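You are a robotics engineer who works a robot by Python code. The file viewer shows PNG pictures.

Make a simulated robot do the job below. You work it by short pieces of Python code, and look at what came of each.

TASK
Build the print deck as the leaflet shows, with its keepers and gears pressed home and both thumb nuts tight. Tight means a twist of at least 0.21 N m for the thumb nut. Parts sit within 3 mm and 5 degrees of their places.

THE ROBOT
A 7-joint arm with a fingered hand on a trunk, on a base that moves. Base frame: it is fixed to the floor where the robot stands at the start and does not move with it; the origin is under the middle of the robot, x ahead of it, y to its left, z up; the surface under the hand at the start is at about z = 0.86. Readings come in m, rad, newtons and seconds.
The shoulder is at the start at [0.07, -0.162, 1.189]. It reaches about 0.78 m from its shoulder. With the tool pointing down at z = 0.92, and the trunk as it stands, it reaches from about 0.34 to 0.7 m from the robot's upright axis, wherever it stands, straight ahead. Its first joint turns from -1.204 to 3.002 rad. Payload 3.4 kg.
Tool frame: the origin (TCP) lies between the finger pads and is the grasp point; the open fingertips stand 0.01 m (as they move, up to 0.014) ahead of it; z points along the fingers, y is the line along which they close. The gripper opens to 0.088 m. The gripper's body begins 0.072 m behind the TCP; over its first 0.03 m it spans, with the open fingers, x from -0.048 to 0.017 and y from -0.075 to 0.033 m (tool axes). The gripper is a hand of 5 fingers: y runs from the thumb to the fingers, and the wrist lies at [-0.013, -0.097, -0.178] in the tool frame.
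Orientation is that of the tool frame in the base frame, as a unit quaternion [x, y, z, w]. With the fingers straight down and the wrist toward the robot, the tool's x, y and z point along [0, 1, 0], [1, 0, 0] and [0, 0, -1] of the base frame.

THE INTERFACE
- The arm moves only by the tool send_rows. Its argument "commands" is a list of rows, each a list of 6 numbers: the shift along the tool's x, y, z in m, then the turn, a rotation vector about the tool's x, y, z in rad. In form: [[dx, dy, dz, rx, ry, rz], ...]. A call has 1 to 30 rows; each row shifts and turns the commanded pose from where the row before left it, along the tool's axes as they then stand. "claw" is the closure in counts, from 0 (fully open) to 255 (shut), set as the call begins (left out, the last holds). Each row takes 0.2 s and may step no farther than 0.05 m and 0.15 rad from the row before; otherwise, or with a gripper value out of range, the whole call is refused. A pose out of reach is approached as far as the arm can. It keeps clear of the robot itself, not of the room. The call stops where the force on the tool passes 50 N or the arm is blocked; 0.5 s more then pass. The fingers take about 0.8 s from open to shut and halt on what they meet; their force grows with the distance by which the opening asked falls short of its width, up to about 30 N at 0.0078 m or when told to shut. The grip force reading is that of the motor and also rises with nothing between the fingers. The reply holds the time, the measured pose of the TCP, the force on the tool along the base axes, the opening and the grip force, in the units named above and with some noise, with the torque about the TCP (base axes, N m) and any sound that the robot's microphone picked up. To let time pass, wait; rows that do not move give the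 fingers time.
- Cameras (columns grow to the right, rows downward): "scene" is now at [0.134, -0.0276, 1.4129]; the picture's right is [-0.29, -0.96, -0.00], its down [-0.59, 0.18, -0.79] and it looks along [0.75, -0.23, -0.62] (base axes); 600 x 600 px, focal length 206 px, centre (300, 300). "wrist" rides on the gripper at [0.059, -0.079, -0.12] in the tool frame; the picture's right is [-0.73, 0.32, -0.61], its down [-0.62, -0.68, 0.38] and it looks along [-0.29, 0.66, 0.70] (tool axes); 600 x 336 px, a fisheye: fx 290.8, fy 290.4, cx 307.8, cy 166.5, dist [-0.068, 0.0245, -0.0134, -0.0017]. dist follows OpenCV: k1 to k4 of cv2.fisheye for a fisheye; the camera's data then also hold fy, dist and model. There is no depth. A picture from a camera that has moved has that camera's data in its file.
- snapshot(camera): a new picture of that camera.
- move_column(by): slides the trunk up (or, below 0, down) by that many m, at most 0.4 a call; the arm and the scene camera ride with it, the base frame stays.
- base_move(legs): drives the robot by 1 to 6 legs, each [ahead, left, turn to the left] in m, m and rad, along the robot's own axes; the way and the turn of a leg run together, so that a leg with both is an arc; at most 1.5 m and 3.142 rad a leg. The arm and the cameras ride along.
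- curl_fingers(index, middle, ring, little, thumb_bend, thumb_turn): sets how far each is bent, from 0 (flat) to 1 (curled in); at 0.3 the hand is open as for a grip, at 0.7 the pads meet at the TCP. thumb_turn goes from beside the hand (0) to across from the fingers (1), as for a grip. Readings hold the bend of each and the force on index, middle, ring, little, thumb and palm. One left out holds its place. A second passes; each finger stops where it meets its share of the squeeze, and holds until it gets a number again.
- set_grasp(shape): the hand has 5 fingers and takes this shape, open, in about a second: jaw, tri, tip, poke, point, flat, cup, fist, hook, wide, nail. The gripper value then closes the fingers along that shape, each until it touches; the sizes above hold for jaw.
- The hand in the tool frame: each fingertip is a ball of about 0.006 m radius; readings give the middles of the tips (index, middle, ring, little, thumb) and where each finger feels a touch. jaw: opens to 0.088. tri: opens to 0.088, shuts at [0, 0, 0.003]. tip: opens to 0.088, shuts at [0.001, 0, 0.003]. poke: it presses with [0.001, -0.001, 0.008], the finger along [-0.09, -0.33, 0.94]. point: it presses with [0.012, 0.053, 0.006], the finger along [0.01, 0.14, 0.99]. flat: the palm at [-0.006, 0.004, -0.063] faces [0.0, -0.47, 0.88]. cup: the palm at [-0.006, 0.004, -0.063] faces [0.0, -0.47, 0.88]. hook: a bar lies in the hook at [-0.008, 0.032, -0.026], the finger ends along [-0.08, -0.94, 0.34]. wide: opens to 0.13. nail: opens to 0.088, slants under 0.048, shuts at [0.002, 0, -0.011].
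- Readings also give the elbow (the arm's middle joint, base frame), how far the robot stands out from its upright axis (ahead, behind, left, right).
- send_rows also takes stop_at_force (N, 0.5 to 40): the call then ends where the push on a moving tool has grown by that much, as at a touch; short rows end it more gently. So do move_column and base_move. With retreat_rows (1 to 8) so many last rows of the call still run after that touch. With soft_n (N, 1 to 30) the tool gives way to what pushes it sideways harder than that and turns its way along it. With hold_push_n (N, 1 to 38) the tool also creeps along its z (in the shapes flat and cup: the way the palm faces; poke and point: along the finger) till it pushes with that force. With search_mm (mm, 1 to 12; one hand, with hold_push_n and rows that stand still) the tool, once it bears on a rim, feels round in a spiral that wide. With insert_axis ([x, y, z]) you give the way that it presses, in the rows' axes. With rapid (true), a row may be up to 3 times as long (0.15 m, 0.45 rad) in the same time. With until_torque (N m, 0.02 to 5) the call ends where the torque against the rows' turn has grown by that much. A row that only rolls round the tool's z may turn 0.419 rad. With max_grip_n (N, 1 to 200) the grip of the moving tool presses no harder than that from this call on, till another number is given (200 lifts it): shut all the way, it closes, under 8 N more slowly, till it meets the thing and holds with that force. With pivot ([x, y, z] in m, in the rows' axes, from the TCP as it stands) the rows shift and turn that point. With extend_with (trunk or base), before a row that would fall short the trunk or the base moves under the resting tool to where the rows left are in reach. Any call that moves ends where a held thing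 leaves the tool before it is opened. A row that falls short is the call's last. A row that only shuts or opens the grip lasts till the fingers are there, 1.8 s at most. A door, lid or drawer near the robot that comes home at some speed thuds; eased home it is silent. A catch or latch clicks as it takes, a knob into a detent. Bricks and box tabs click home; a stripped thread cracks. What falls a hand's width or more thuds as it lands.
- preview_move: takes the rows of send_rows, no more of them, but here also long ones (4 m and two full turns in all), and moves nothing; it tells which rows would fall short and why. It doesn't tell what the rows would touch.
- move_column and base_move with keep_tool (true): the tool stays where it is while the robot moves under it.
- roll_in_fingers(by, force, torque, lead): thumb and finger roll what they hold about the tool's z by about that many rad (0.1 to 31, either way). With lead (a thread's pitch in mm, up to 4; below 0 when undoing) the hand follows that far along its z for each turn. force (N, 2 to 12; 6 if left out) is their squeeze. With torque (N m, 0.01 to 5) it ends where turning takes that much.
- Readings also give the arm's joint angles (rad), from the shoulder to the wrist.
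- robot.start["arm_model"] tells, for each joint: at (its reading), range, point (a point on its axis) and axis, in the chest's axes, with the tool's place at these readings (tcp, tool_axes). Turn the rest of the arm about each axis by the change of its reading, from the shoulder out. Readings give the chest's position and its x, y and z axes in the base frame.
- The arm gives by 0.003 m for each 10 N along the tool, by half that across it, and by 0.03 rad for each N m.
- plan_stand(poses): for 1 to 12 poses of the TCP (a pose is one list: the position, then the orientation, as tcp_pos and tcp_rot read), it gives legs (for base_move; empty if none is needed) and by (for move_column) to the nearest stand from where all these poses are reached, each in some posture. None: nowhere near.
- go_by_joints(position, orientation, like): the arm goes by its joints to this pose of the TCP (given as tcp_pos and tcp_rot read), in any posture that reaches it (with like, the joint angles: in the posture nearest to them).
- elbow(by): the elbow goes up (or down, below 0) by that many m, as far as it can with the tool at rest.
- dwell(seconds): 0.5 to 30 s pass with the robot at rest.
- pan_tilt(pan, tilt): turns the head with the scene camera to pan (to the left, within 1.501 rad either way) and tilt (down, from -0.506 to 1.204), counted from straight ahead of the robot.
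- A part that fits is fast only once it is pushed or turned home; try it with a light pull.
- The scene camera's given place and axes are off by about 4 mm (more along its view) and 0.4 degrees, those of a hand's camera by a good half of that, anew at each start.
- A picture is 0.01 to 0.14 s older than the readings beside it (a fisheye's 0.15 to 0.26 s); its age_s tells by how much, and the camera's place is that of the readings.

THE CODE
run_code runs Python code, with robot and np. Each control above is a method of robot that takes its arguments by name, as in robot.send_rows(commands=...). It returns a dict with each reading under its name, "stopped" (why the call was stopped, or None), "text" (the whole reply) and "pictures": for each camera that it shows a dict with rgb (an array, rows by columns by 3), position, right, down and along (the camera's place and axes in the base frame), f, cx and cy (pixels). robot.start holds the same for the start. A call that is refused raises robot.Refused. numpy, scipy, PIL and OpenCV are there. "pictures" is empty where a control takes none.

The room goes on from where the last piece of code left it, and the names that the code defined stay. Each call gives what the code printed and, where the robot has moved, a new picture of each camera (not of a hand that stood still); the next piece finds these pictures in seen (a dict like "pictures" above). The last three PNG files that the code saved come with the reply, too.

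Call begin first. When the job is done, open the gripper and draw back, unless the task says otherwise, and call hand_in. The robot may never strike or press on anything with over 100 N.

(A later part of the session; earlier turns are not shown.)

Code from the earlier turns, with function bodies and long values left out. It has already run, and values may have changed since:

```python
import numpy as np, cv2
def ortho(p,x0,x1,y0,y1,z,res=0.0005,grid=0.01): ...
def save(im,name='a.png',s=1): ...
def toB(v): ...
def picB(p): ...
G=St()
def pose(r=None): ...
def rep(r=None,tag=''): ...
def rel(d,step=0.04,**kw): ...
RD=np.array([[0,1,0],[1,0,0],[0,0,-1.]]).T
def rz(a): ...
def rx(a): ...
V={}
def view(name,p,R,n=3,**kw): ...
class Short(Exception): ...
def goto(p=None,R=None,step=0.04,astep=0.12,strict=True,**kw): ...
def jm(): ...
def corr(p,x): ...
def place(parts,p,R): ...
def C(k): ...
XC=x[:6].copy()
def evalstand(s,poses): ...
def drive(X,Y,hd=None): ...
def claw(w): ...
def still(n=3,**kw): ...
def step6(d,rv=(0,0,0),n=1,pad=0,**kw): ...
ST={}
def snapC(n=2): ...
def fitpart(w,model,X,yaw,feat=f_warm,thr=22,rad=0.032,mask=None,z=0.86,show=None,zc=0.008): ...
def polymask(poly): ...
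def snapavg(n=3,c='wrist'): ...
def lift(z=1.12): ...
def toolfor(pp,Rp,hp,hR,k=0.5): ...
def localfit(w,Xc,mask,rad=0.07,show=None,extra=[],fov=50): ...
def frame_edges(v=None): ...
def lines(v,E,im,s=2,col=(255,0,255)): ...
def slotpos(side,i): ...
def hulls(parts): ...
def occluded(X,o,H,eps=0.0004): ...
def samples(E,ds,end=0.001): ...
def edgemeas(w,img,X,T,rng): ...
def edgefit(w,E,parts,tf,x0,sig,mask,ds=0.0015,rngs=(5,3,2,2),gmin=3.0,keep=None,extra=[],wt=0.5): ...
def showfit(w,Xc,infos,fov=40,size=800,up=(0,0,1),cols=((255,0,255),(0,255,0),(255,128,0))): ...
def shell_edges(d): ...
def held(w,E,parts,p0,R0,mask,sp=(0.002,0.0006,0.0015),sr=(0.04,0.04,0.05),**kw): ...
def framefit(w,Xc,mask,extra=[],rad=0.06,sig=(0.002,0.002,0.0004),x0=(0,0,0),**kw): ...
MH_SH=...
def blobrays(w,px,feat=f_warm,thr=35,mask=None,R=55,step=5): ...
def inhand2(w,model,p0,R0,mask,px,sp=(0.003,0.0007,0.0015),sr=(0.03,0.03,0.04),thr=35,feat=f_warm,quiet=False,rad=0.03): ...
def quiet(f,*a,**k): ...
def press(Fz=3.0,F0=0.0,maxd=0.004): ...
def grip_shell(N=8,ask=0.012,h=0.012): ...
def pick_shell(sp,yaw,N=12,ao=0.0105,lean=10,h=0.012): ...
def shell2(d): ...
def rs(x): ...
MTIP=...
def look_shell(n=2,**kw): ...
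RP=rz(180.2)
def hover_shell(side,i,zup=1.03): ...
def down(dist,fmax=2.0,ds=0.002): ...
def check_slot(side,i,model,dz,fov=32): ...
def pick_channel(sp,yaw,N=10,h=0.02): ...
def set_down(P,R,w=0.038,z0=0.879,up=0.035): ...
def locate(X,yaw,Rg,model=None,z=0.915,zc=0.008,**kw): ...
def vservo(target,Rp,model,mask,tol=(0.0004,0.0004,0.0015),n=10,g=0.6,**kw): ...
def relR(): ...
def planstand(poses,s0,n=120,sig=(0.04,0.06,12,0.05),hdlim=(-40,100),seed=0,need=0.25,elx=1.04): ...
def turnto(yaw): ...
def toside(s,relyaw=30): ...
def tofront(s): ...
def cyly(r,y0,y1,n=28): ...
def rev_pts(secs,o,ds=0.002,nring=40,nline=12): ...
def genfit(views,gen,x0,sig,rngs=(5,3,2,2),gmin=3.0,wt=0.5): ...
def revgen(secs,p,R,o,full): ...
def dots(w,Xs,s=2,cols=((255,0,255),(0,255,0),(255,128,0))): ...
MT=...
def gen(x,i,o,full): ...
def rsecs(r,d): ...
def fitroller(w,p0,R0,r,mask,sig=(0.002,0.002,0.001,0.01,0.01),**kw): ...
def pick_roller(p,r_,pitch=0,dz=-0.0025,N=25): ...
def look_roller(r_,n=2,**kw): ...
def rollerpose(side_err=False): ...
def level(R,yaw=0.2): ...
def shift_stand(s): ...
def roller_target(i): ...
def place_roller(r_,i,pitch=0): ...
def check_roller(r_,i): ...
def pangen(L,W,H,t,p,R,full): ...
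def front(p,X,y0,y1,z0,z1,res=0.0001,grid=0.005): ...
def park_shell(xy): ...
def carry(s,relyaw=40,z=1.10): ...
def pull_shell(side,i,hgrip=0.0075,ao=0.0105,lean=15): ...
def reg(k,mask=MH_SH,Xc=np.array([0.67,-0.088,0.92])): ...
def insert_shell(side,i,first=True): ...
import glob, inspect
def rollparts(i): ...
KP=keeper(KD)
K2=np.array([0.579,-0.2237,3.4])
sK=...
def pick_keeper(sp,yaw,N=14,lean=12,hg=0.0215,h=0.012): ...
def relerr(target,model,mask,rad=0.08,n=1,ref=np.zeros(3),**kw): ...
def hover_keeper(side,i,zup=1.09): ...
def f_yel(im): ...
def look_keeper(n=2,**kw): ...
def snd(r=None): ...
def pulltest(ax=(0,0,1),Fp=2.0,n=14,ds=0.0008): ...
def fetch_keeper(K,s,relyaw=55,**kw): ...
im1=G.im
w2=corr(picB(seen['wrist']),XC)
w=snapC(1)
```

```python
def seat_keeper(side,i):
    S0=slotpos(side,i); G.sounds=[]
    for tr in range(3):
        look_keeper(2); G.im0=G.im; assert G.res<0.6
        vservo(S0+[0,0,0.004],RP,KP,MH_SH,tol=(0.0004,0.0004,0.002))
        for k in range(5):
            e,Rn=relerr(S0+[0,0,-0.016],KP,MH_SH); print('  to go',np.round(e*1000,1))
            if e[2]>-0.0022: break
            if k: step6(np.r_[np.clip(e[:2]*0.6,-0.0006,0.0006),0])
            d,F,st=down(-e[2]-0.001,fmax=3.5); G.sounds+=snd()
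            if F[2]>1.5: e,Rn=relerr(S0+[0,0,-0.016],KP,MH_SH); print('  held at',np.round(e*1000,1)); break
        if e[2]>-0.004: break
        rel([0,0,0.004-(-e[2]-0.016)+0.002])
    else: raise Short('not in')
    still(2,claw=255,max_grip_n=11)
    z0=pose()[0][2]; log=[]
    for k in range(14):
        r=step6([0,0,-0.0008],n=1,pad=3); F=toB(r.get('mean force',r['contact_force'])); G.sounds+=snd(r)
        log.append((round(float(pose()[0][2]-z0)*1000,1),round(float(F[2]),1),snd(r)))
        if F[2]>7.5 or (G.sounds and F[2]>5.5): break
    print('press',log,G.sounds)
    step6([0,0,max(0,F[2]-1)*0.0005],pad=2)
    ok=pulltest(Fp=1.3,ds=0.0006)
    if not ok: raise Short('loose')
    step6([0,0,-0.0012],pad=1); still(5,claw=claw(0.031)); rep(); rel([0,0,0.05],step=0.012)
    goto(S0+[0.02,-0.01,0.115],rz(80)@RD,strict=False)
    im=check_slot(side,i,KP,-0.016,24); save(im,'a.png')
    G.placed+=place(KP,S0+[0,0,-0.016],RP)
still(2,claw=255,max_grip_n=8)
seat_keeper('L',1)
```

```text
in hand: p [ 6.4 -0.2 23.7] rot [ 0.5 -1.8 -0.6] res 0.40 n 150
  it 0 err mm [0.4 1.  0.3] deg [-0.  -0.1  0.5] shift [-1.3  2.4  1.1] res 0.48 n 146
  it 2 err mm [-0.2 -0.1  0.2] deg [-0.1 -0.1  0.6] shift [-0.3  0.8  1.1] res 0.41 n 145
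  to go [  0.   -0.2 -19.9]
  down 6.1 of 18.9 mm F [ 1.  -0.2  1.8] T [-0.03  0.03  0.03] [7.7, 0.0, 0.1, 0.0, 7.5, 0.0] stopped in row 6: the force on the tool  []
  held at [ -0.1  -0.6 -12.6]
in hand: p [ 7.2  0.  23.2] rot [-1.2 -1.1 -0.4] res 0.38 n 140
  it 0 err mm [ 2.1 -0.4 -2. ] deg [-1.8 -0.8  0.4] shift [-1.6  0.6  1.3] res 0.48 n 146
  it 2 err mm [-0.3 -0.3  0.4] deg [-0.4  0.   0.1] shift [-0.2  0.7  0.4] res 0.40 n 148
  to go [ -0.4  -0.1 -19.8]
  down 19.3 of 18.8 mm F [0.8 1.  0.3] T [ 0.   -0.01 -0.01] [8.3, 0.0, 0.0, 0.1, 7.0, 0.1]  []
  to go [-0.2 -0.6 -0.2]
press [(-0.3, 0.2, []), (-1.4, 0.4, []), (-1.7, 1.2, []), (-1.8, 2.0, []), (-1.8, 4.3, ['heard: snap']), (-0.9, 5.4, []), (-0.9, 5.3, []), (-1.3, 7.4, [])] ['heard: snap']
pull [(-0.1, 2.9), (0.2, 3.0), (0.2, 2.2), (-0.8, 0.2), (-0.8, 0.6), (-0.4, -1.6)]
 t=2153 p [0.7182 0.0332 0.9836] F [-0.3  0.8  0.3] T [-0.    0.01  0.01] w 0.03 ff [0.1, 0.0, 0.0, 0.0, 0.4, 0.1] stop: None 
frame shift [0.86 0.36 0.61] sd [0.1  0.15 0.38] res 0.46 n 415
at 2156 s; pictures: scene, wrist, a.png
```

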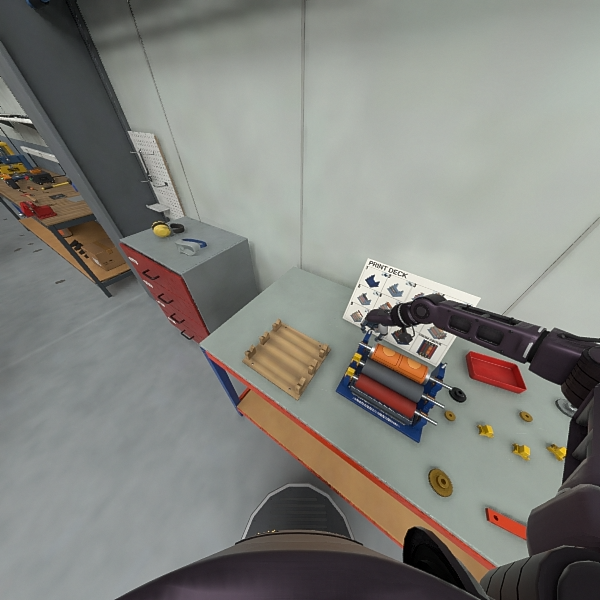

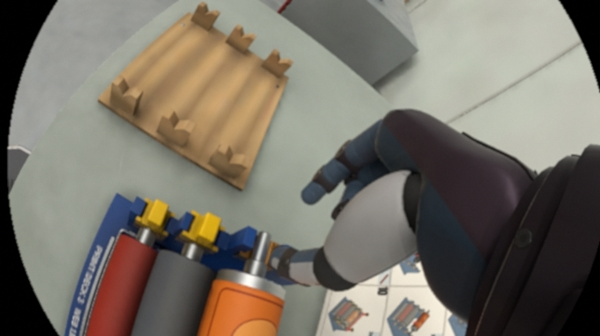

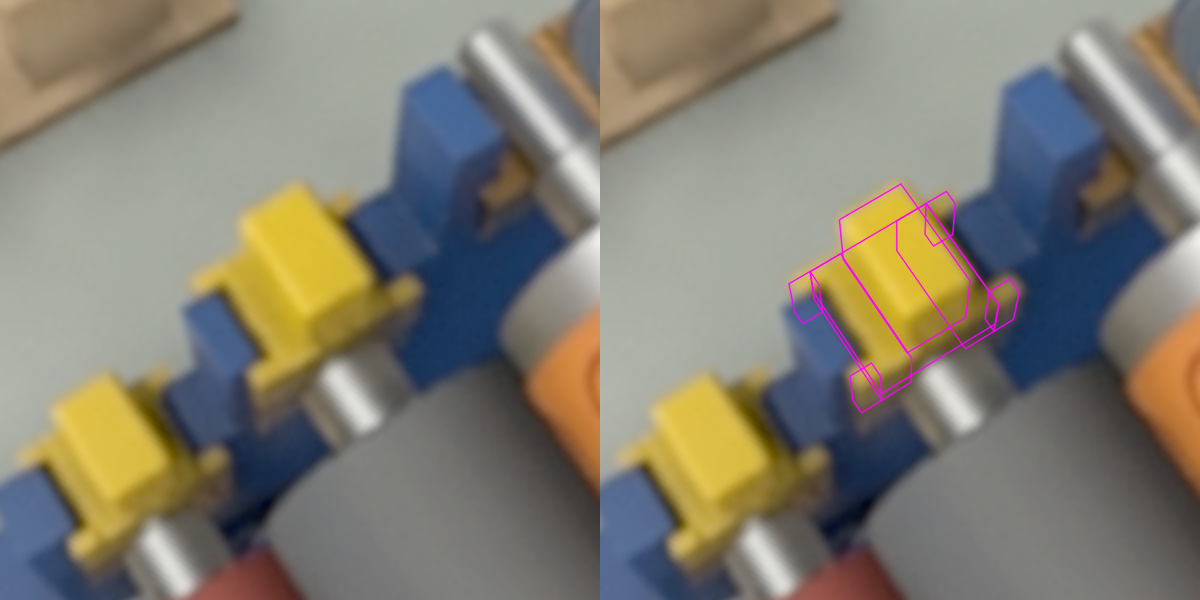

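```python
carry([0.18,-0.25,0,1.33],relyaw=10)
view('kk1',[0.76,-0.50,1.02],rz(0)@RD); jm()
w=C('kk1'); KS=[]; ims=[]
for X in ((0.765,-0.395),(0.765,-0.485),(0.823,-0.572)):
    try:
        sp,e=fitpart(w,KP,X,None,zc=0.014,rad=0.036,mask=MT); print(np.round(sp,4),e); KS.append(sp); ims.append(G.im)
    except Exception as ex_: print(X,ex_)
save(np.hstack(ims),'a.png'); save(ortho(w,0.68,1.02,-0.66,-0.26,0.875,res=0.0005,grid=0.02),'b.png')
```

```text
q [ 1.815  0.937 -2.08   2.098  0.874 -0.935  1.283] margin 0.42 stand [ 0.185 -0.249 -0.172  1.33 ]
q [ 1.602  0.88  -2.094  1.587  0.902 -0.66   1.148] margin 0.47 stand [ 0.185 -0.249 -0.172  1.33 ]
[  0.7689  -0.3953 107.8456] 0.24342657338411017
[ 0.7652 -0.4837 85.6646] 0.2436166454755321
[ 0.8239 -0.5731 53.9834] 0.31540080664617126
at 2166 s; pictures: scene, wrist, a.png, b.png
```

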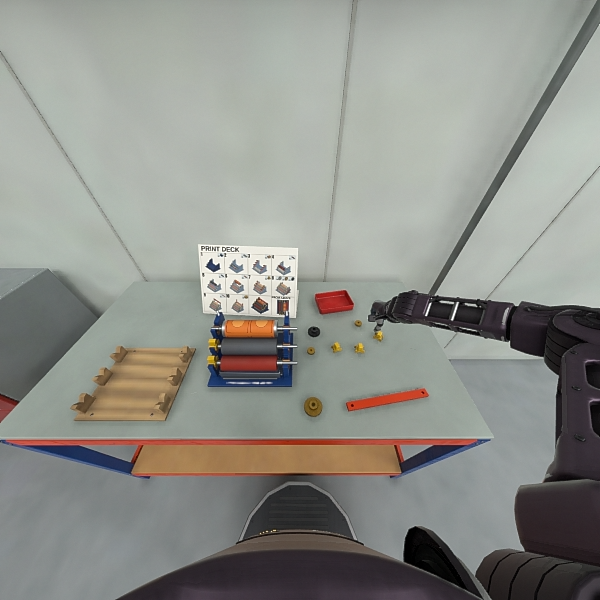

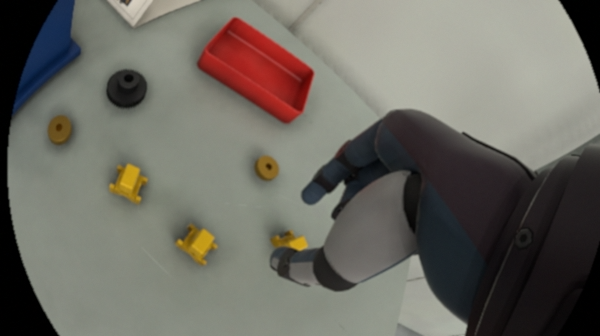

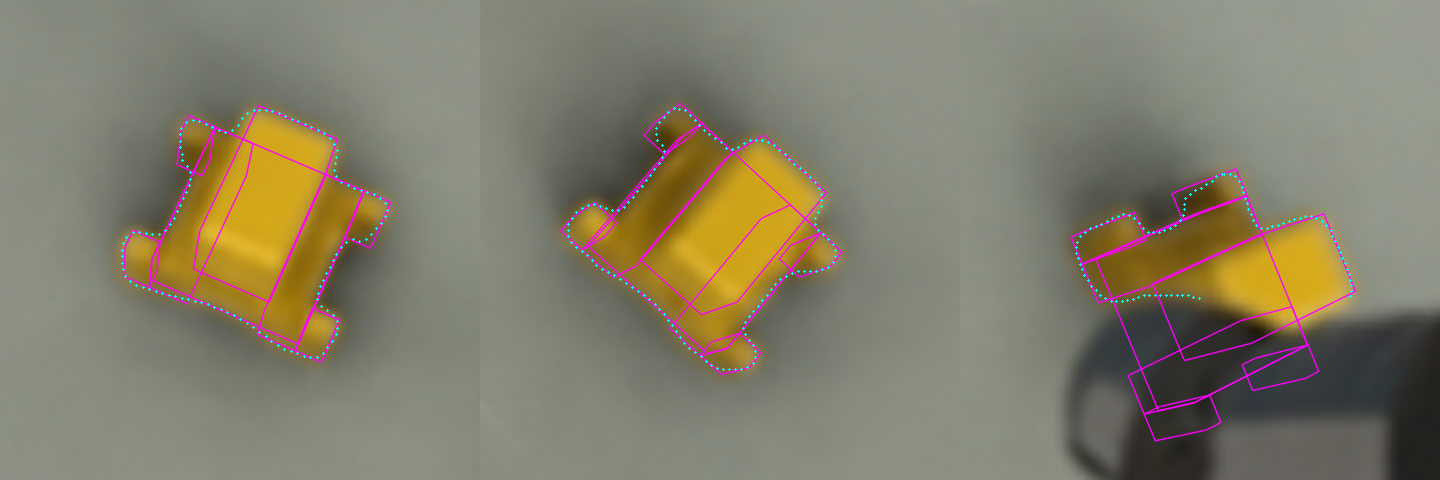

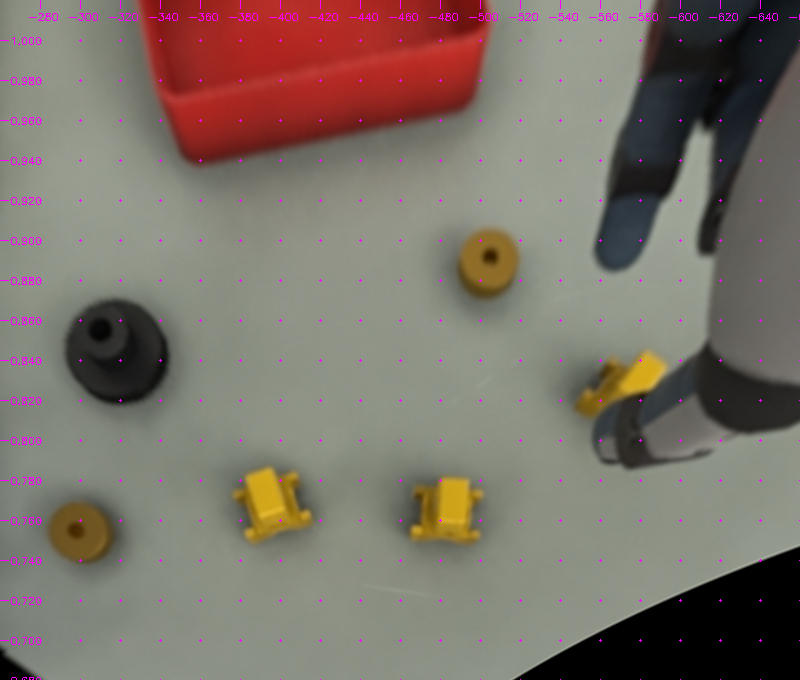

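```python
K3=np.array([0.7689,-0.3953,-72.2]); K4=np.array([0.7652,-0.4837,-94.3]); K5=np.array([0.8239,-0.5731,-126.0])
def kposes(K): 
    Rg=rz(K[2]+90)@rx(-12)@RD; return [(np.r_[K[:2],0.885],Rg),(np.r_[K[:2],1.04],Rg),(np.r_[K[:2],0.935],rz(K[2]+90)@RD)]
s3=planstand(kposes(K3),[0.18,-0.25,0,1.30],n=90)
s4=planstand(kposes(K4),[0.18,-0.30,-10,1.30],n=90)
s5=planstand(kposes(K5),[0.18,-0.30,-25,1.28],n=120,hdlim=(-60,100))
sL2=planstand([(slotpos('L',2)+[0,0,0.008],rz(90)@rx(-12)@RD),(slotpos('L',2)+[0.01,0,0.11],rz(90)@rx(-12)@RD)],[0.18,-0.10,32,1.40],n=80)
fetch_keeper(K3,s3,relyaw=15,N=8)
```

```text
stand [ 0.132 -0.146 -8.126  1.295] margin 0.60 elbowX 0.43
stand [ 0.169 -0.116 -6.494  1.334] margin 0.56 elbowX 0.44
stand [ 0.178 -0.229 20.31   1.36 ] margin 0.36 elbowX 0.55
stand [ 0.181 -0.118 25.882  1.428] margin 0.67 elbowX 0.61
q [ 1.859  0.965 -1.988  2.07   1.063 -0.932  1.051] margin 0.44 stand [ 0.128 -0.147 -8.594  1.295]
located [  0.7695  -0.395  -72.2802] res 0.32
q [ 1.293  0.419 -1.749  0.714  1.806 -0.557 -0.276] margin 0.56 stand [ 0.128 -0.147 -8.594  1.293]
refit [  0.77    -0.3954 -72.1884] res 0.27 tips [[0.0, 0.0223, 0.0041], [-0.0068, -0.0048, -0.0402], [-0.0215, -0.0052, -0.0462], [-0.0305, -0.0072, -0.0524], [0.0001, -0.0239, 0.0022]]
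   d [ -0.8   1.  -22. ] F [-0.  -0.1 -0.1]
 t=2190 p [ 0.7703 -0.395   0.8848] F [ 0.5  0.3 -0.1] T [-0.   -0.02 -0.01] w 0.0165 ff [7.8, 0.1, 0.0, 0.0, 7.8, 0.0] stop: None 
[[-0.0006, 0.0131, 0.003], [-0.0074, -0.002, -0.0491], [-0.0208, -0.0035, -0.0553], [-0.0306, -0.0044, -0.059], [0.0003, -0.017, 0.0019]]
 t=2192 p [ 0.7706 -0.3957  0.896 ] F [ 0.2 -0.6 -0.1] T [-0.02 -0.01  0.01] w 0.0158 ff [8.0, 0.0, 0.0, 0.0, 8.0, 0.0] stop: None 
in hand: p [ 5.1  0.2 24.3] rot [-2.4 -2.3  0.4] res 0.53 n 157
at 2192 s; pictures: scene, wrist, b.png
```

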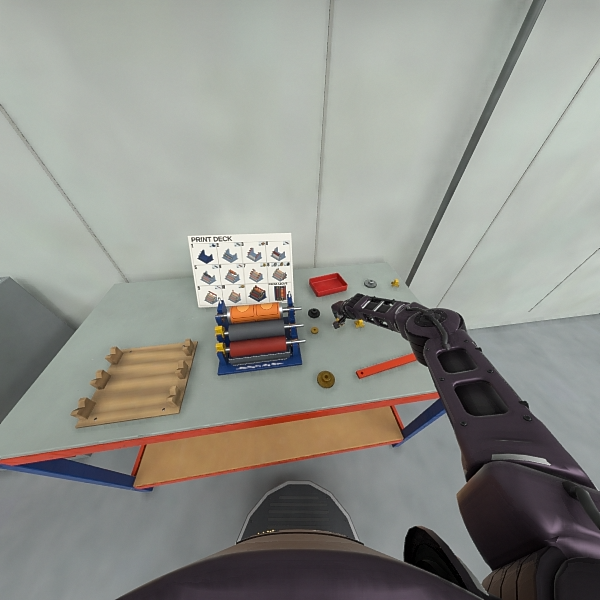

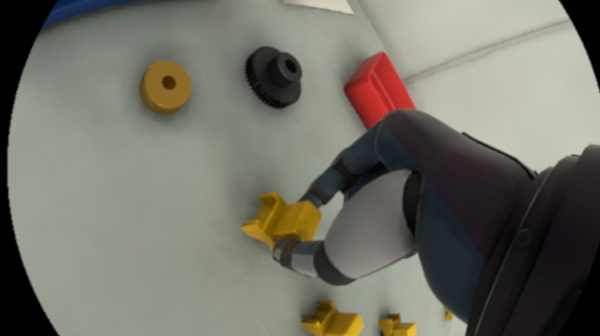

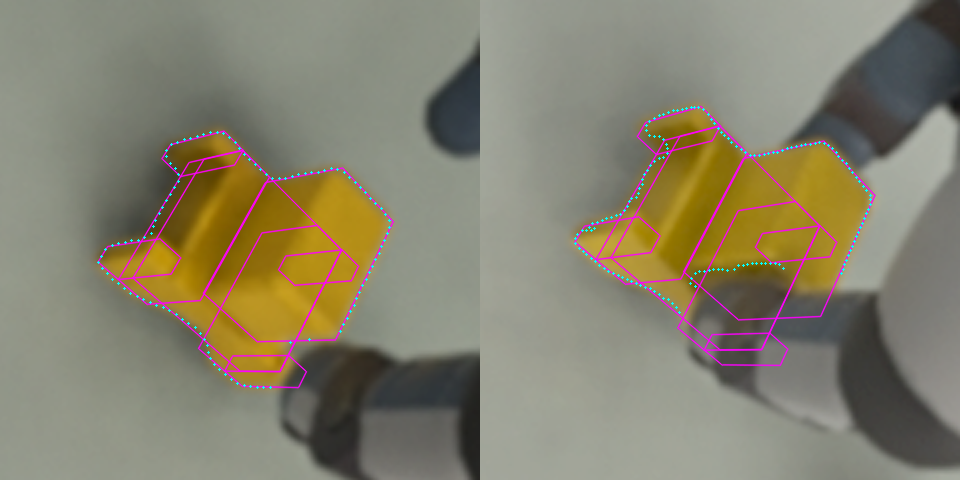

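```python
carry(sL2,relyaw=55); rep()
S0=hover_keeper('L',2,zup=1.10); save(np.hstack([G.im0,G.im1]),'b.png'); rep()
seat_keeper('L',2)
```

```text
q [ 1.916  1.021 -2.08   2.005  1.41  -0.66   0.042] margin 0.49 stand [ 0.182 -0.115 26.413  1.424]
 t=2202 p [ 0.701  -0.044   1.2307] F [ 0.3 -0.5  0. ] T [0.01 0.   0.  ] w 0.0157 ff [7.2, 0.1, 0.0, 0.0, 7.3, 0.1] stop: None 
q [ 1.342  0.592 -1.908  1.216  1.829 -0.471 -0.728] margin 0.47 stand [ 0.182 -0.115 26.413  1.429]
in hand: p [ 5.8 -0.1 24. ] rot [ 0.5 -2.1  0.3] res 0.44 n 156
  it 0 err mm [ 0.2 -0.1 -9.6] deg [ 2.5 -0.2  0.5] shift [-0.1  0.4  0.5] res 0.33 n 188
  it 2 err mm [-0.2  0.4 -0.5] deg [ 0.2  0.  -0.3] shift [0.4 0.2 1.2] res 0.39 n 178
 t=2209 p [0.7637 0.0305 1.0402] F [ 0.2  0.3 -0.4] T [0.   0.   0.03] w 0.0156 ff [7.4, 0.1, 0.0, 0.0, 7.4, 0.1] stop: None 
in hand: p [ 5.9 -0.1 23.9] rot [ 0.6 -2.   0.4] res 0.49 n 159
  it 0 err mm [-0.2  0.4 -0.6] deg [ 0.3 -0.2 -0.1] shift [0.3 0.2 1.2] res 0.36 n 175
  it 2 err mm [ 0.2 -0.4  0.1] deg [ 0.2 -0.2 -0.2] shift [0.4 1.6 0.7] res 0.40 n 180
  to go [  0.2  -0.4 -19.9]
  down 17.6 of 18.9 mm F [1.8 1.  0.6] T [-0.   -0.02 -0.01] [7.9, 0.1, 0.0, 0.0, 6.9, 0.0]  []
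  to go [ 0.1 -0.8 -1. ]
press [(-0.3, 0.5, []), (-3.7, 0.8, []), (-3.7, 0.1, []), (-4.2, 1.0, []), (-3.5, 3.6, ['heard: snap']), (-3.4, 3.8, []), (-3.5, 4.6, []), (-3.8, 6.9, [])] ['heard: snap']
pull [(0.0, 3.1), (0.0, 2.4), (0.0, 2.6), (0.3, 0.5), (0.3, 0.7), (0.2, -1.4)]
 t=2232 p [0.7616 0.0327 1.0203] F [0.2 2.  1.6] T [0.03 0.01 0.  ] w 0.0295 ff [0.1, 0.0, 0.0, 0.0, 1.3, 0.0] stop: None 
frame shift [0.64 0.9  0.91] sd [0.1  0.15 0.43] res 0.37 n 327
at 2235 s; pictures: scene, wrist, b.png, a.png
```

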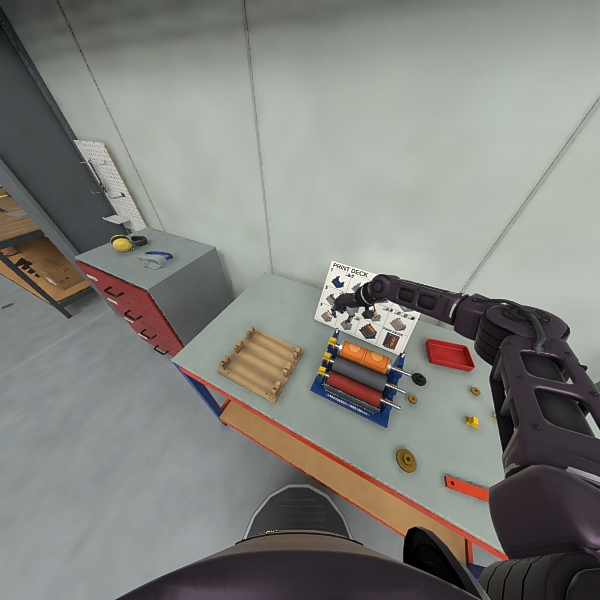

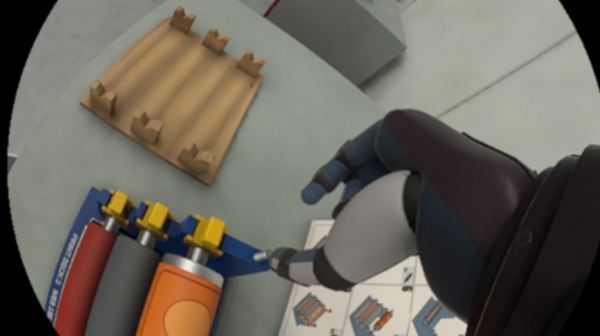

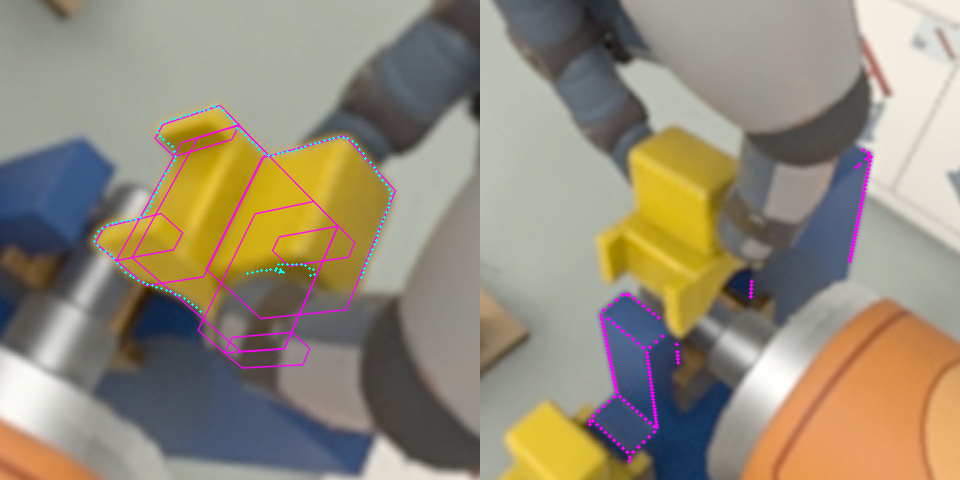

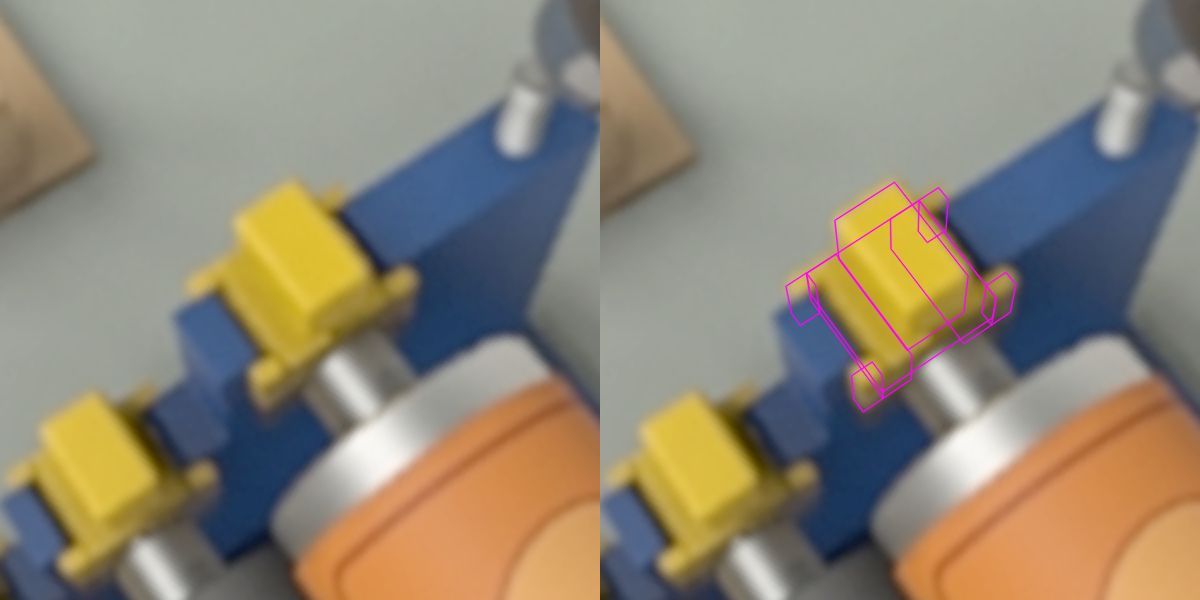

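```python
def sfor(side,i): return planstand([(slotpos(side,i)+[0,0,0.008],rz(90)@rx(-12)@RD),(slotpos(side,i)+[0.01,0,0.11],rz(90)@rx(-12)@RD)],sL2+[slotpos(side,i)[0]-0.763,slotpos(side,i)[1]-0.032,0,slotpos(side,i)[2]-1.01],n=30)
fetch_keeper(K4,s4,relyaw=10,N=8)
carry(sfor('R',0),relyaw=55); rep()
S0=hover_keeper('R',0,zup=1.10); save(np.hstack([G.im0,G.im1]),'a.png'); rep()
```

```text
q [ 1.777  0.953 -1.941  2.08   0.969 -1.     1.175] margin 0.41 stand [ 0.171 -0.118 -6.532  1.335]
located [  0.7657  -0.4827 -93.9892] res 0.35
q [ 1.281  0.675 -1.944  0.888  1.466 -0.379  0.398] margin 0.38 stand [ 0.171 -0.118 -6.532  1.336]
refit [  0.7654  -0.4828 -94.2646] res 0.28 tips [[-0.0004, 0.023, 0.0032], [-0.0076, -0.0026, -0.0404], [-0.0206, -0.0056, -0.0472], [-0.0308, -0.0073, -0.0513], [-0.0004, -0.0237, 0.003]]
   d [ -0.2  -0.5 -21.7] F [-0.2 -0.1  0.6]
 t=2258 p [ 0.7655 -0.4835  0.885 ] F [ 0.4 -0.9  0.9] T [0.   0.   0.03] w 0.0169 ff [8.2, 0.0, 0.0, 0.1, 8.1, 0.0] stop: None 
[[-0.0005, 0.0141, 0.0029], [-0.0064, -0.0021, -0.0503], [-0.021, -0.0032, -0.0549], [-0.031, -0.0048, -0.059], [0.0006, -0.0158, 0.0023]]
 t=2260 p [ 0.7665 -0.4835  0.8947] F [-0.3 -0.4 -0.7] T [ 0.   -0.01  0.02] w 0.0169 ff [8.2, 0.1, 0.0, 0.0, 8.1, 0.0] stop: None 
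in hand: p [ 5.1  0.6 23.8] rot [-1.5 -0.9  0.8] res 0.47 n 162
stand [ 0.093 -0.357 25.882  1.359] margin 0.67 elbowX 0.52
q [ 1.831  0.97  -2.133  1.962  1.279 -0.559  0.119] margin 0.43 stand [ 0.09  -0.358 25.783  1.362]
 t=2271 p [ 0.6125 -0.2829  1.1245] F [ 0.2 -0.8 -0.4] T [ 0.03 -0.01  0.01] w 0.014 ff [7.9, 0.0, 0.1, 0.0, 8.0, 0.0] stop: None 
q [ 1.342  0.567 -1.929  1.183  1.866 -0.443 -0.785] margin 0.44 stand [ 0.09  -0.359 25.783  1.362]
in hand: p [ 5.2 -0.1 23. ] rot [-1.2 -1.4  0.2] res 0.32 n 145
  it 0 err mm [ -3.3   1.1 -11.1] deg [ 0.7  0.9 -0.5] shift [-0.9 -0.9  0.7] res 0.56 n 138
  it 6 err mm [-0.4 -0.4 -0.3] deg [ 0.  -0.1 -0.1] shift [-1.4 -2.   1. ] res 0.68 n 138
 t=2282 p [ 0.6747 -0.2057  0.9703] F [0.7 0.5 0.2] T [ 0.01 -0.01  0.  ] w 0.0163 ff [8.2, 0.0, 0.1, 0.0, 8.3, 0.0] stop: None
at 2283 s; pictures: scene, wrist, b.png, a.png
```

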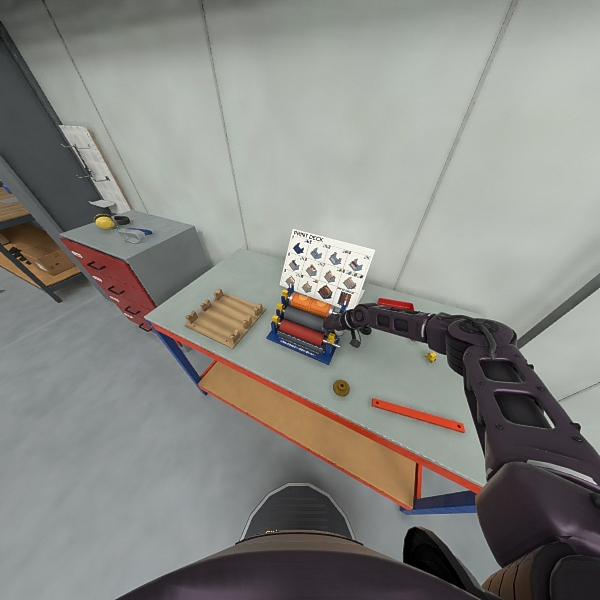

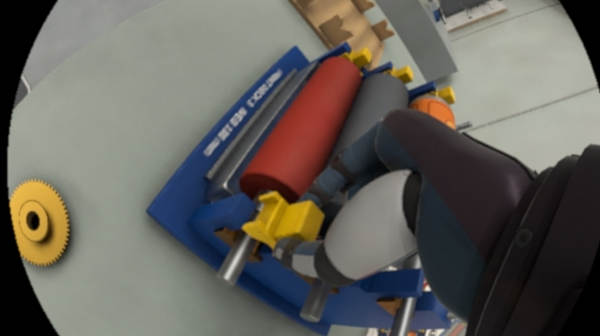

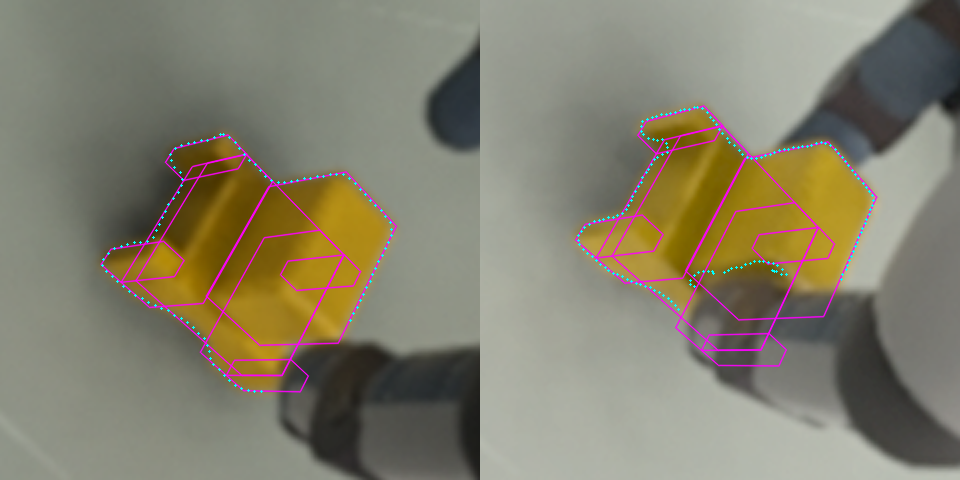

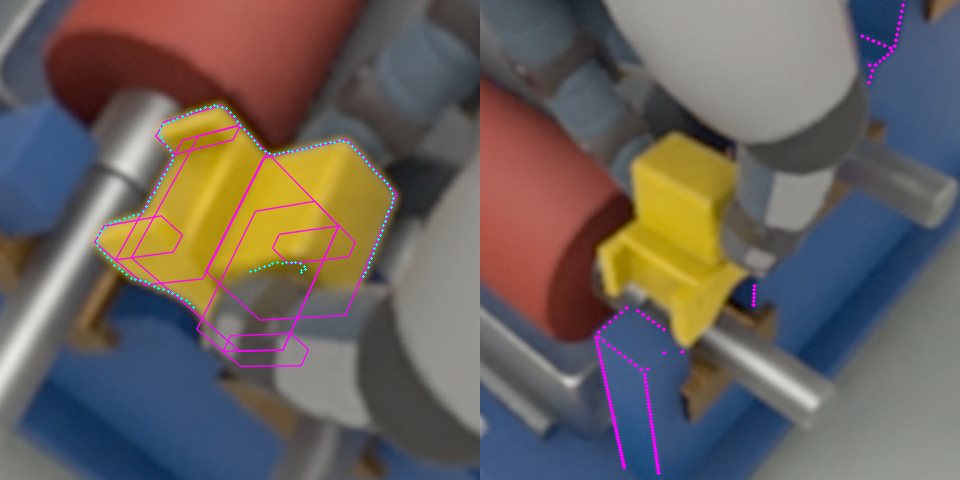

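```python
src=inspect.getsource(seat_keeper).replace("def seat_keeper(side,i):","def seat_keeper(side,i,off=(0,0,0)):").replace("S0=slotpos(side,i); G.sounds=[]","S0=slotpos(side,i)+np.array(off); G.sounds=[]")
exec(src)
seat_keeper('R',0,off=(0,-0.0003,0))
```

```text
in hand: p [ 5.2 -0.6 22.3] rot [-1.8 -1.4 -0.4] res 0.33 n 137
  it 0 err mm [-0.  -0.1 -0.8] deg [-0.5 -0.1 -0.8] shift [-1.  -1.9  1.1] res 0.63 n 141
  to go [  0.4   0.8 -21.6]
  down 20.5 of 20.6 mm F [0.4 0.8 0.4] T [0.02 0.02 0.  ] [8.3, 0.1, 0.0, 0.0, 7.8, 0.0]  []
  to go [ 0.3 -0.1 -0.8]
press [(-0.2, 1.2, []), (-0.4, 3.6, ['heard: snap']), (-0.6, 5.2, []), (-1.6, 4.9, []), (-1.9, 6.5, [])] ['heard: snap']
pull [(0.0, 2.5), (0.9, 0.4), (0.9, 0.7), (0.9, 0.5), (1.2, -1.6)]
 t=2300 p [ 0.6741 -0.2074  0.9503] F [ 0.1 -2.9  1.1] T [0.02 0.02 0.03] w 0.0321 ff [2.1, 0.0, 0.1, 0.1, 0.0, 0.0] stop: None 
frame shift [0.11 0.97 0.66] sd [0.17 0.21 0.46] res 0.51 n 285
at 2303 s; pictures: scene, wrist, a.png
```

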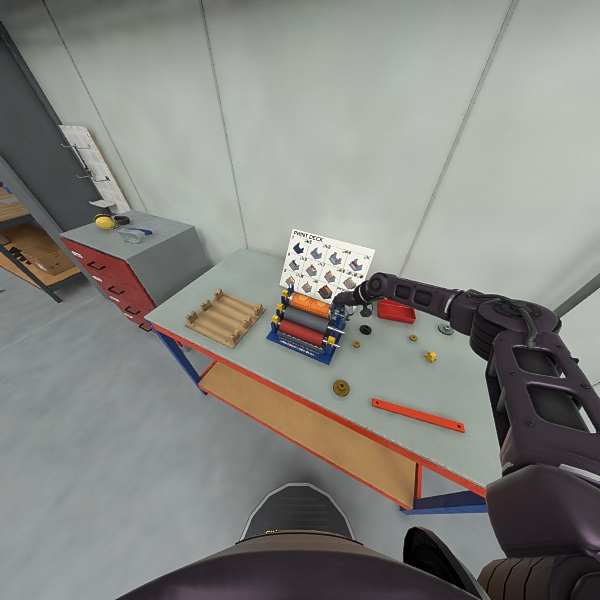

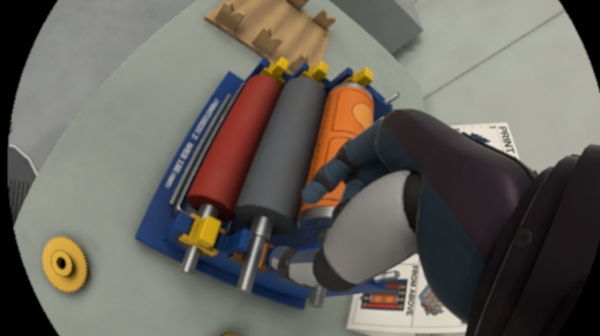

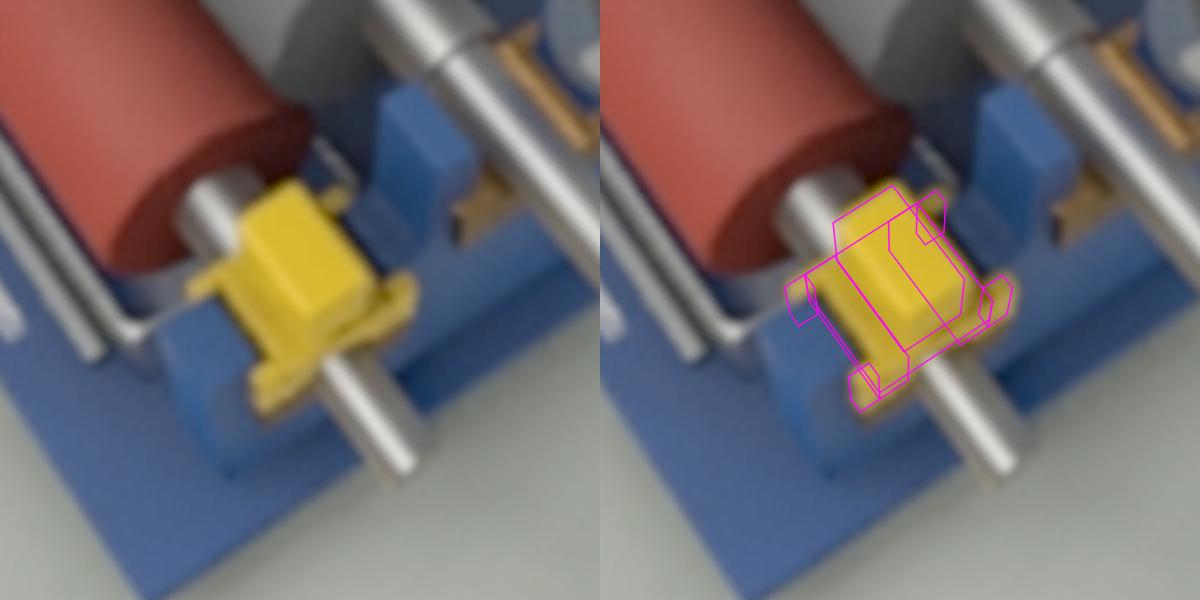

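```python
K5=np.array([0.8239,-0.5731,54.0])
s5=planstand(kposes(K5),[0.62,-1.10,80,1.32],n=120,hdlim=(40,110))
toside(s5,relyaw=40)
view('kk2',[0.90,-0.68,1.05],rz(100)@RD); jm()
w=C('kk2'); ims=[]
for X in ((0.824,-0.573),(0.99,-0.75)):
    try:
        sp,e=fitpart(w,KP,X,None,zc=0.014,rad=0.036,mask=MT); print(np.round(sp,4),e); ims.append(G.im)
    except Exception as ex_: print(X,ex_)
save(np.hstack(ims),'a.png'); save(ortho(w,0.75,1.1,-0.82,-0.45,0.875,res=0.0005,grid=0.02),'b.png')
```

```text
stand [ 0.672 -1.14  79.499  1.301] margin 0.64 elbowX 1.04
q [ 1.941  0.988 -2.142  1.96   1.457 -0.628  0.325] margin 0.42 stand [ 0.157 -1.112 49.618  1.303]
 t=2322 p [ 0.9725 -0.7253  1.1012] F [ 0.1 -0.3  0.4] T [ 0.03 -0.01  0.03] w 0.0324 ff [0.0, 0.1, 0.0, 0.1, 0.1, 0.0] stop: stopped in leg 1: the robot was blocked (the scanner: something stands in an arm's way); the commanded pose is now the measured one 
Traceback (most recent call last):
  File "code152", line 3, in <module>
    toside(s5,relyaw=40)
    ~~~~~~^^^^^^^^^^^^^^
  File "code81", line 3, in toside
    carry([0.16,-1.11,50,s[3]],relyaw); drive(0.40,-1.12,min(s[2],70)); gostand(s); jm()
                                                                        ~~~~~~~^^^
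Short: stopped in leg 1: the robot was blocked (the scanner: something stands in an arm's way); the commanded pose is now the measured one
at 2322 s; pictures: scene, wrist
```

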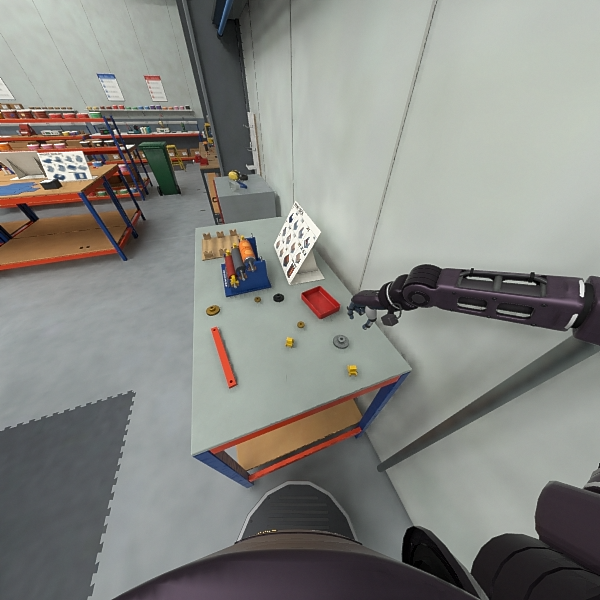

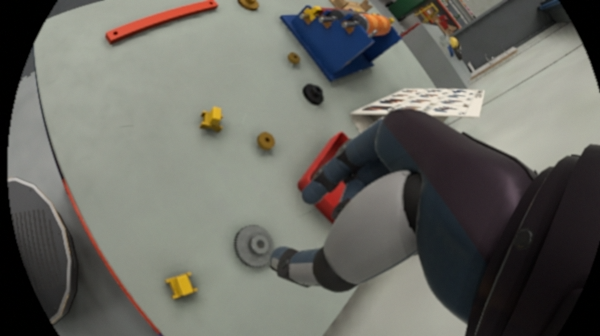

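```python
jm(); print('elbow',toB(G.last['elbow'])); print(G.last['text'][:300])
V['kk2']=snapavg(3); w=C('kk2'); ims=[]
for X in ((0.824,-0.573),(0.99,-0.75)):
    try:
        sp,e=fitpart(w,KP,X,None,zc=0.014,rad=0.036,mask=MT); print(np.round(sp,4),e); ims.append(G.im)
    except Exception as ex_: print(X,ex_)
save(np.hstack(ims),'a.png')
for s in ([0.60,-1.10,80,1.30],[0.62,-1.12,86,1.31],[0.58,-1.10,76,1.31],[0.64,-1.12,90,1.32]): print(s,evalstand(s,kposes(K5))[:2])
```

```text
q [ 1.937  0.988 -2.143  1.958  1.456 -0.625  0.325] margin 0.42 stand [ 0.655 -1.136 70.015  1.302]
elbow [ 1.1214 -1.0405  1.3558]
clock: 2322.2
tcp_pos: [0.675, -1.0081, 1.1012]
tcp_rot: [-0.006, 1.0, 0.003, 0.001]
contact_force: [0.0, -0.3, 0.4]
torque: [0.03, -0.02, 0.03]
gripper_width: 0.0324
finger_force: 0.0
shape: tip
bend: [0.55, 0.93, 0.95, 0.96, 0.55, 1.0]
finger forces: [0.0, 0.1, 0.0, 0.1, 0.1, 0.0]
fingertips: [[-0
[ 0.8244 -0.5697 52.4082] 0.3723169348529996
[ 0.9892 -0.7485 73.1728] 0.36034820947389473
[0.6, -1.1, 80, 1.3] (np.float64(0.6346210359616475), np.float64(1.0155121502060833))
[0.62, -1.12, 86, 1.31] (np.float64(-0.0861624895612278), 0)
[0.58, -1.1, 76, 1.31] (np.float64(0.6227301903219621), np.float64(0.9950589882663823))
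[0.64, -1.12, 90, 1.32] (np.float64(0.004887164481295025), np.float64(1.0382328652080361))
at 2323 s; pictures: scene, wrist, a.png
```

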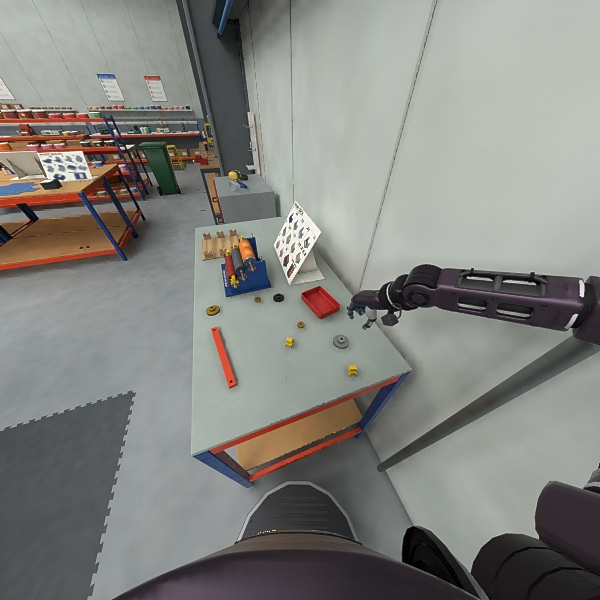

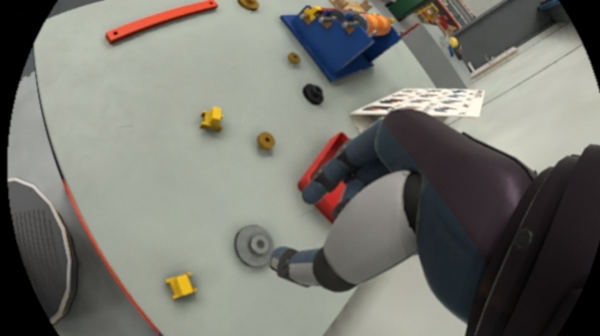

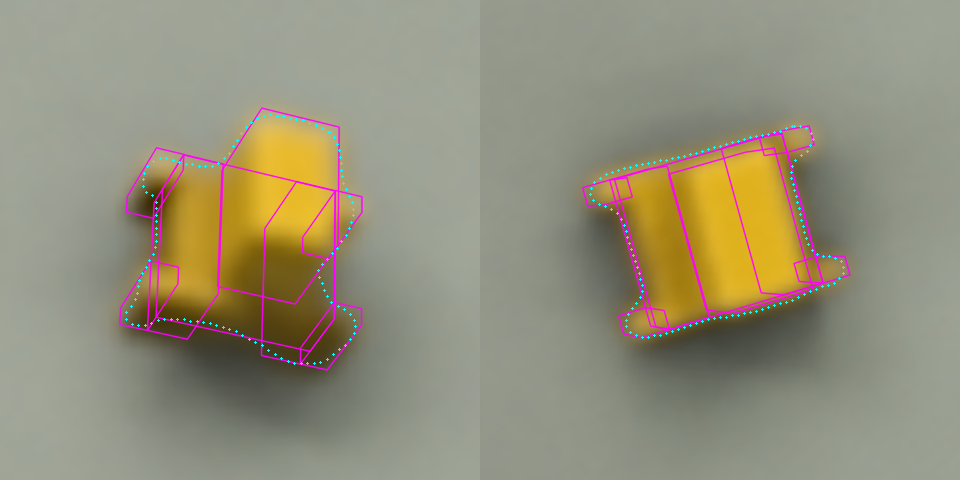

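```python
K5=np.array([0.8242,-0.571,53.0]); K6=np.array([0.9892,-0.7485,73.2])
drive(0.57,-1.11,76); jm(); print('elbow',toB(G.last['elbow']))
for a in (73.2,-106.8):
    for s0 in ([0.58,-1.10,50,1.3],[0.45,-1.10,30,1.3]):
        planstand(kposes([K6[0],K6[1],a]),s0,n=120,hdlim=(0,110),elx=1.03)
s5=[0.57,-1.11,76,1.31]
fetch_keeper(K5,s5,relyaw=55,N=8)
```

```text
q [ 1.937  0.99  -2.143  1.958  1.457 -0.625  0.323] margin 0.42 stand [ 0.569 -1.109 75.688  1.303]
elbow [ 1.0261 -0.9715  1.357 ]
stand [ 0.549 -1.101 88.06   1.301] margin 0.30 elbowX 1.02
stand [ 0.552 -1.1   86.874  1.363] margin 0.29 elbowX 1.02
stand [ 0.575 -1.122 77.397  1.438] margin 0.06 elbowX 0.96
Traceback (most recent call last):
  File "code154", line 5, in <module>
    planstand(kposes([K6[0],K6[1],a]),s0,n=120,hdlim=(0,110),elx=1.03)
    ~~~~~~~~~^^^^^^^^^^^^^^^^^^^^^^^^^^^^^^^^^^^^^^^^^^^^^^^^^^^^^^^^^
  File "code78", line 11, in planstand
    m,ex,qs=evalstand(best,poses); print('stand',np.round(best,3),'margin %.2f elbowX %.2f'%(m,ex)); assert m>need; return best
                                                                                                            ^^^^^^
AssertionError
at 2324 s; pictures: scene, wrist
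```

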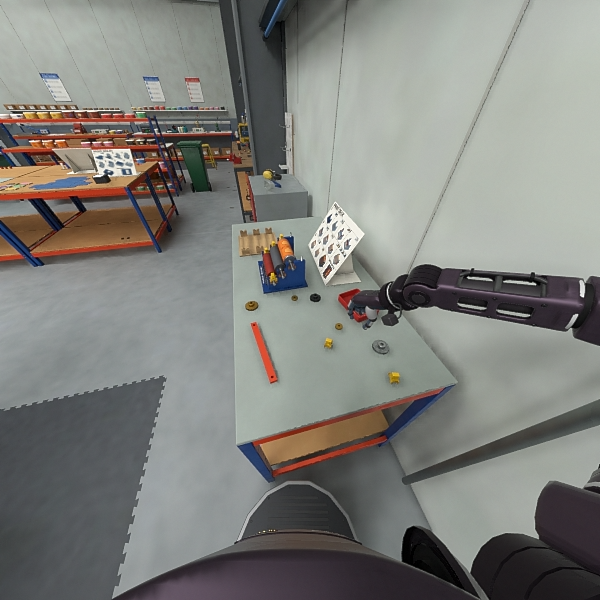

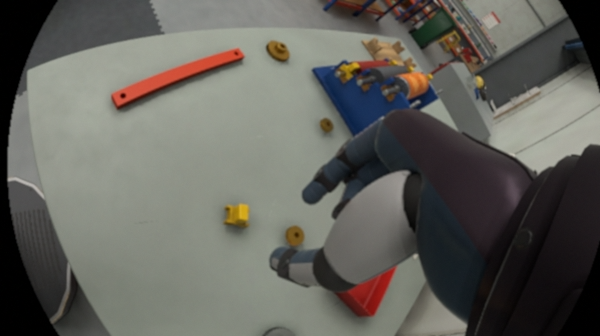

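```python
s5=[0.57,-1.11,76,1.31]
Rg=rz(K5[2]+90)@RD
goto(np.r_[K5[:2],1.06],Rg); jm(); print('elbow',toB(G.last['elbow']))
sp=locate(K5,K5[2],Rg,model=KP,z=0.935,zc=0.014,rad=0.036,mask=MT); jm(); print('elbow',toB(G.last['elbow']))
pick_keeper(sp,sp[2]+90,N=8)
w=look_keeper(); save(np.hstack([G.imloc,G.im]),'b.png'); assert G.res<0.6
lift(1.03); goto([0.80,-0.64,1.11],turnto(125),step=0.03); jm(); rep()
```

```text
q [ 1.567  0.637 -1.805  1.239  2.105 -0.838 -0.801] margin 0.58 stand [ 0.569 -1.109 75.688  1.304]
elbow [ 0.962  -0.8684  1.2943]
located [ 0.8235 -0.5706 53.1608] res 0.31
q [ 1.278  0.503 -1.754  0.927  2.176 -0.744 -1.1  ] margin 0.67 stand [ 0.569 -1.109 75.688  1.303]
elbow [ 0.931  -0.8538  1.2155]
refit [ 0.8244 -0.5708 52.9725] res 0.19 tips [[0.0011, 0.0233, 0.0034], [-0.0074, -0.0023, -0.0401], [-0.0217, -0.0062, -0.0462], [-0.0296, -0.0069, -0.0524], [0.0003, -0.0241, 0.0024]]
   d [  0.9   1.1 -23.4] F [-0.3  0.   0.2]
 t=2343 p [ 0.8236 -0.5714  0.8854] F [-0.6 -0.2  0. ] T [-0.03  0.04  0.01] w 0.0191 ff [7.2, 0.0, 0.0, 0.0, 7.1, 0.1] stop: None 
[[-0.0002, 0.0127, 0.0031], [-0.0069, -0.0025, -0.0498], [-0.0215, -0.0035, -0.054], [-0.031, -0.0056, -0.06], [0.0, -0.0161, 0.0023]]
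 t=2344 p [ 0.8238 -0.5713  0.8972] F [ 0.5 -0.5 -0.3] T [0.   0.   0.03] w 0.0191 ff [7.1, 0.0, 0.1, 0.0, 7.3, 0.0] stop: None 
in hand: p [ 5.   0.7 26.1] rot [-0.  -1.9  1.5] res 0.59 n 169
q [ 1.915  0.81  -2.079  1.984  1.203 -0.7    0.447] margin 0.49 stand [ 0.569 -1.109 75.688  1.303]
 t=2348 p [ 0.7991 -0.6409  1.1109] F [ 0.5  1.1 -1. ] T [-0.02 -0.02  0.01] w 0.019 ff [7.3, 0.1, 0.0, 0.0, 7.2, 0.0] stop: None
at 2348 s; pictures: scene, wrist, b.png
```

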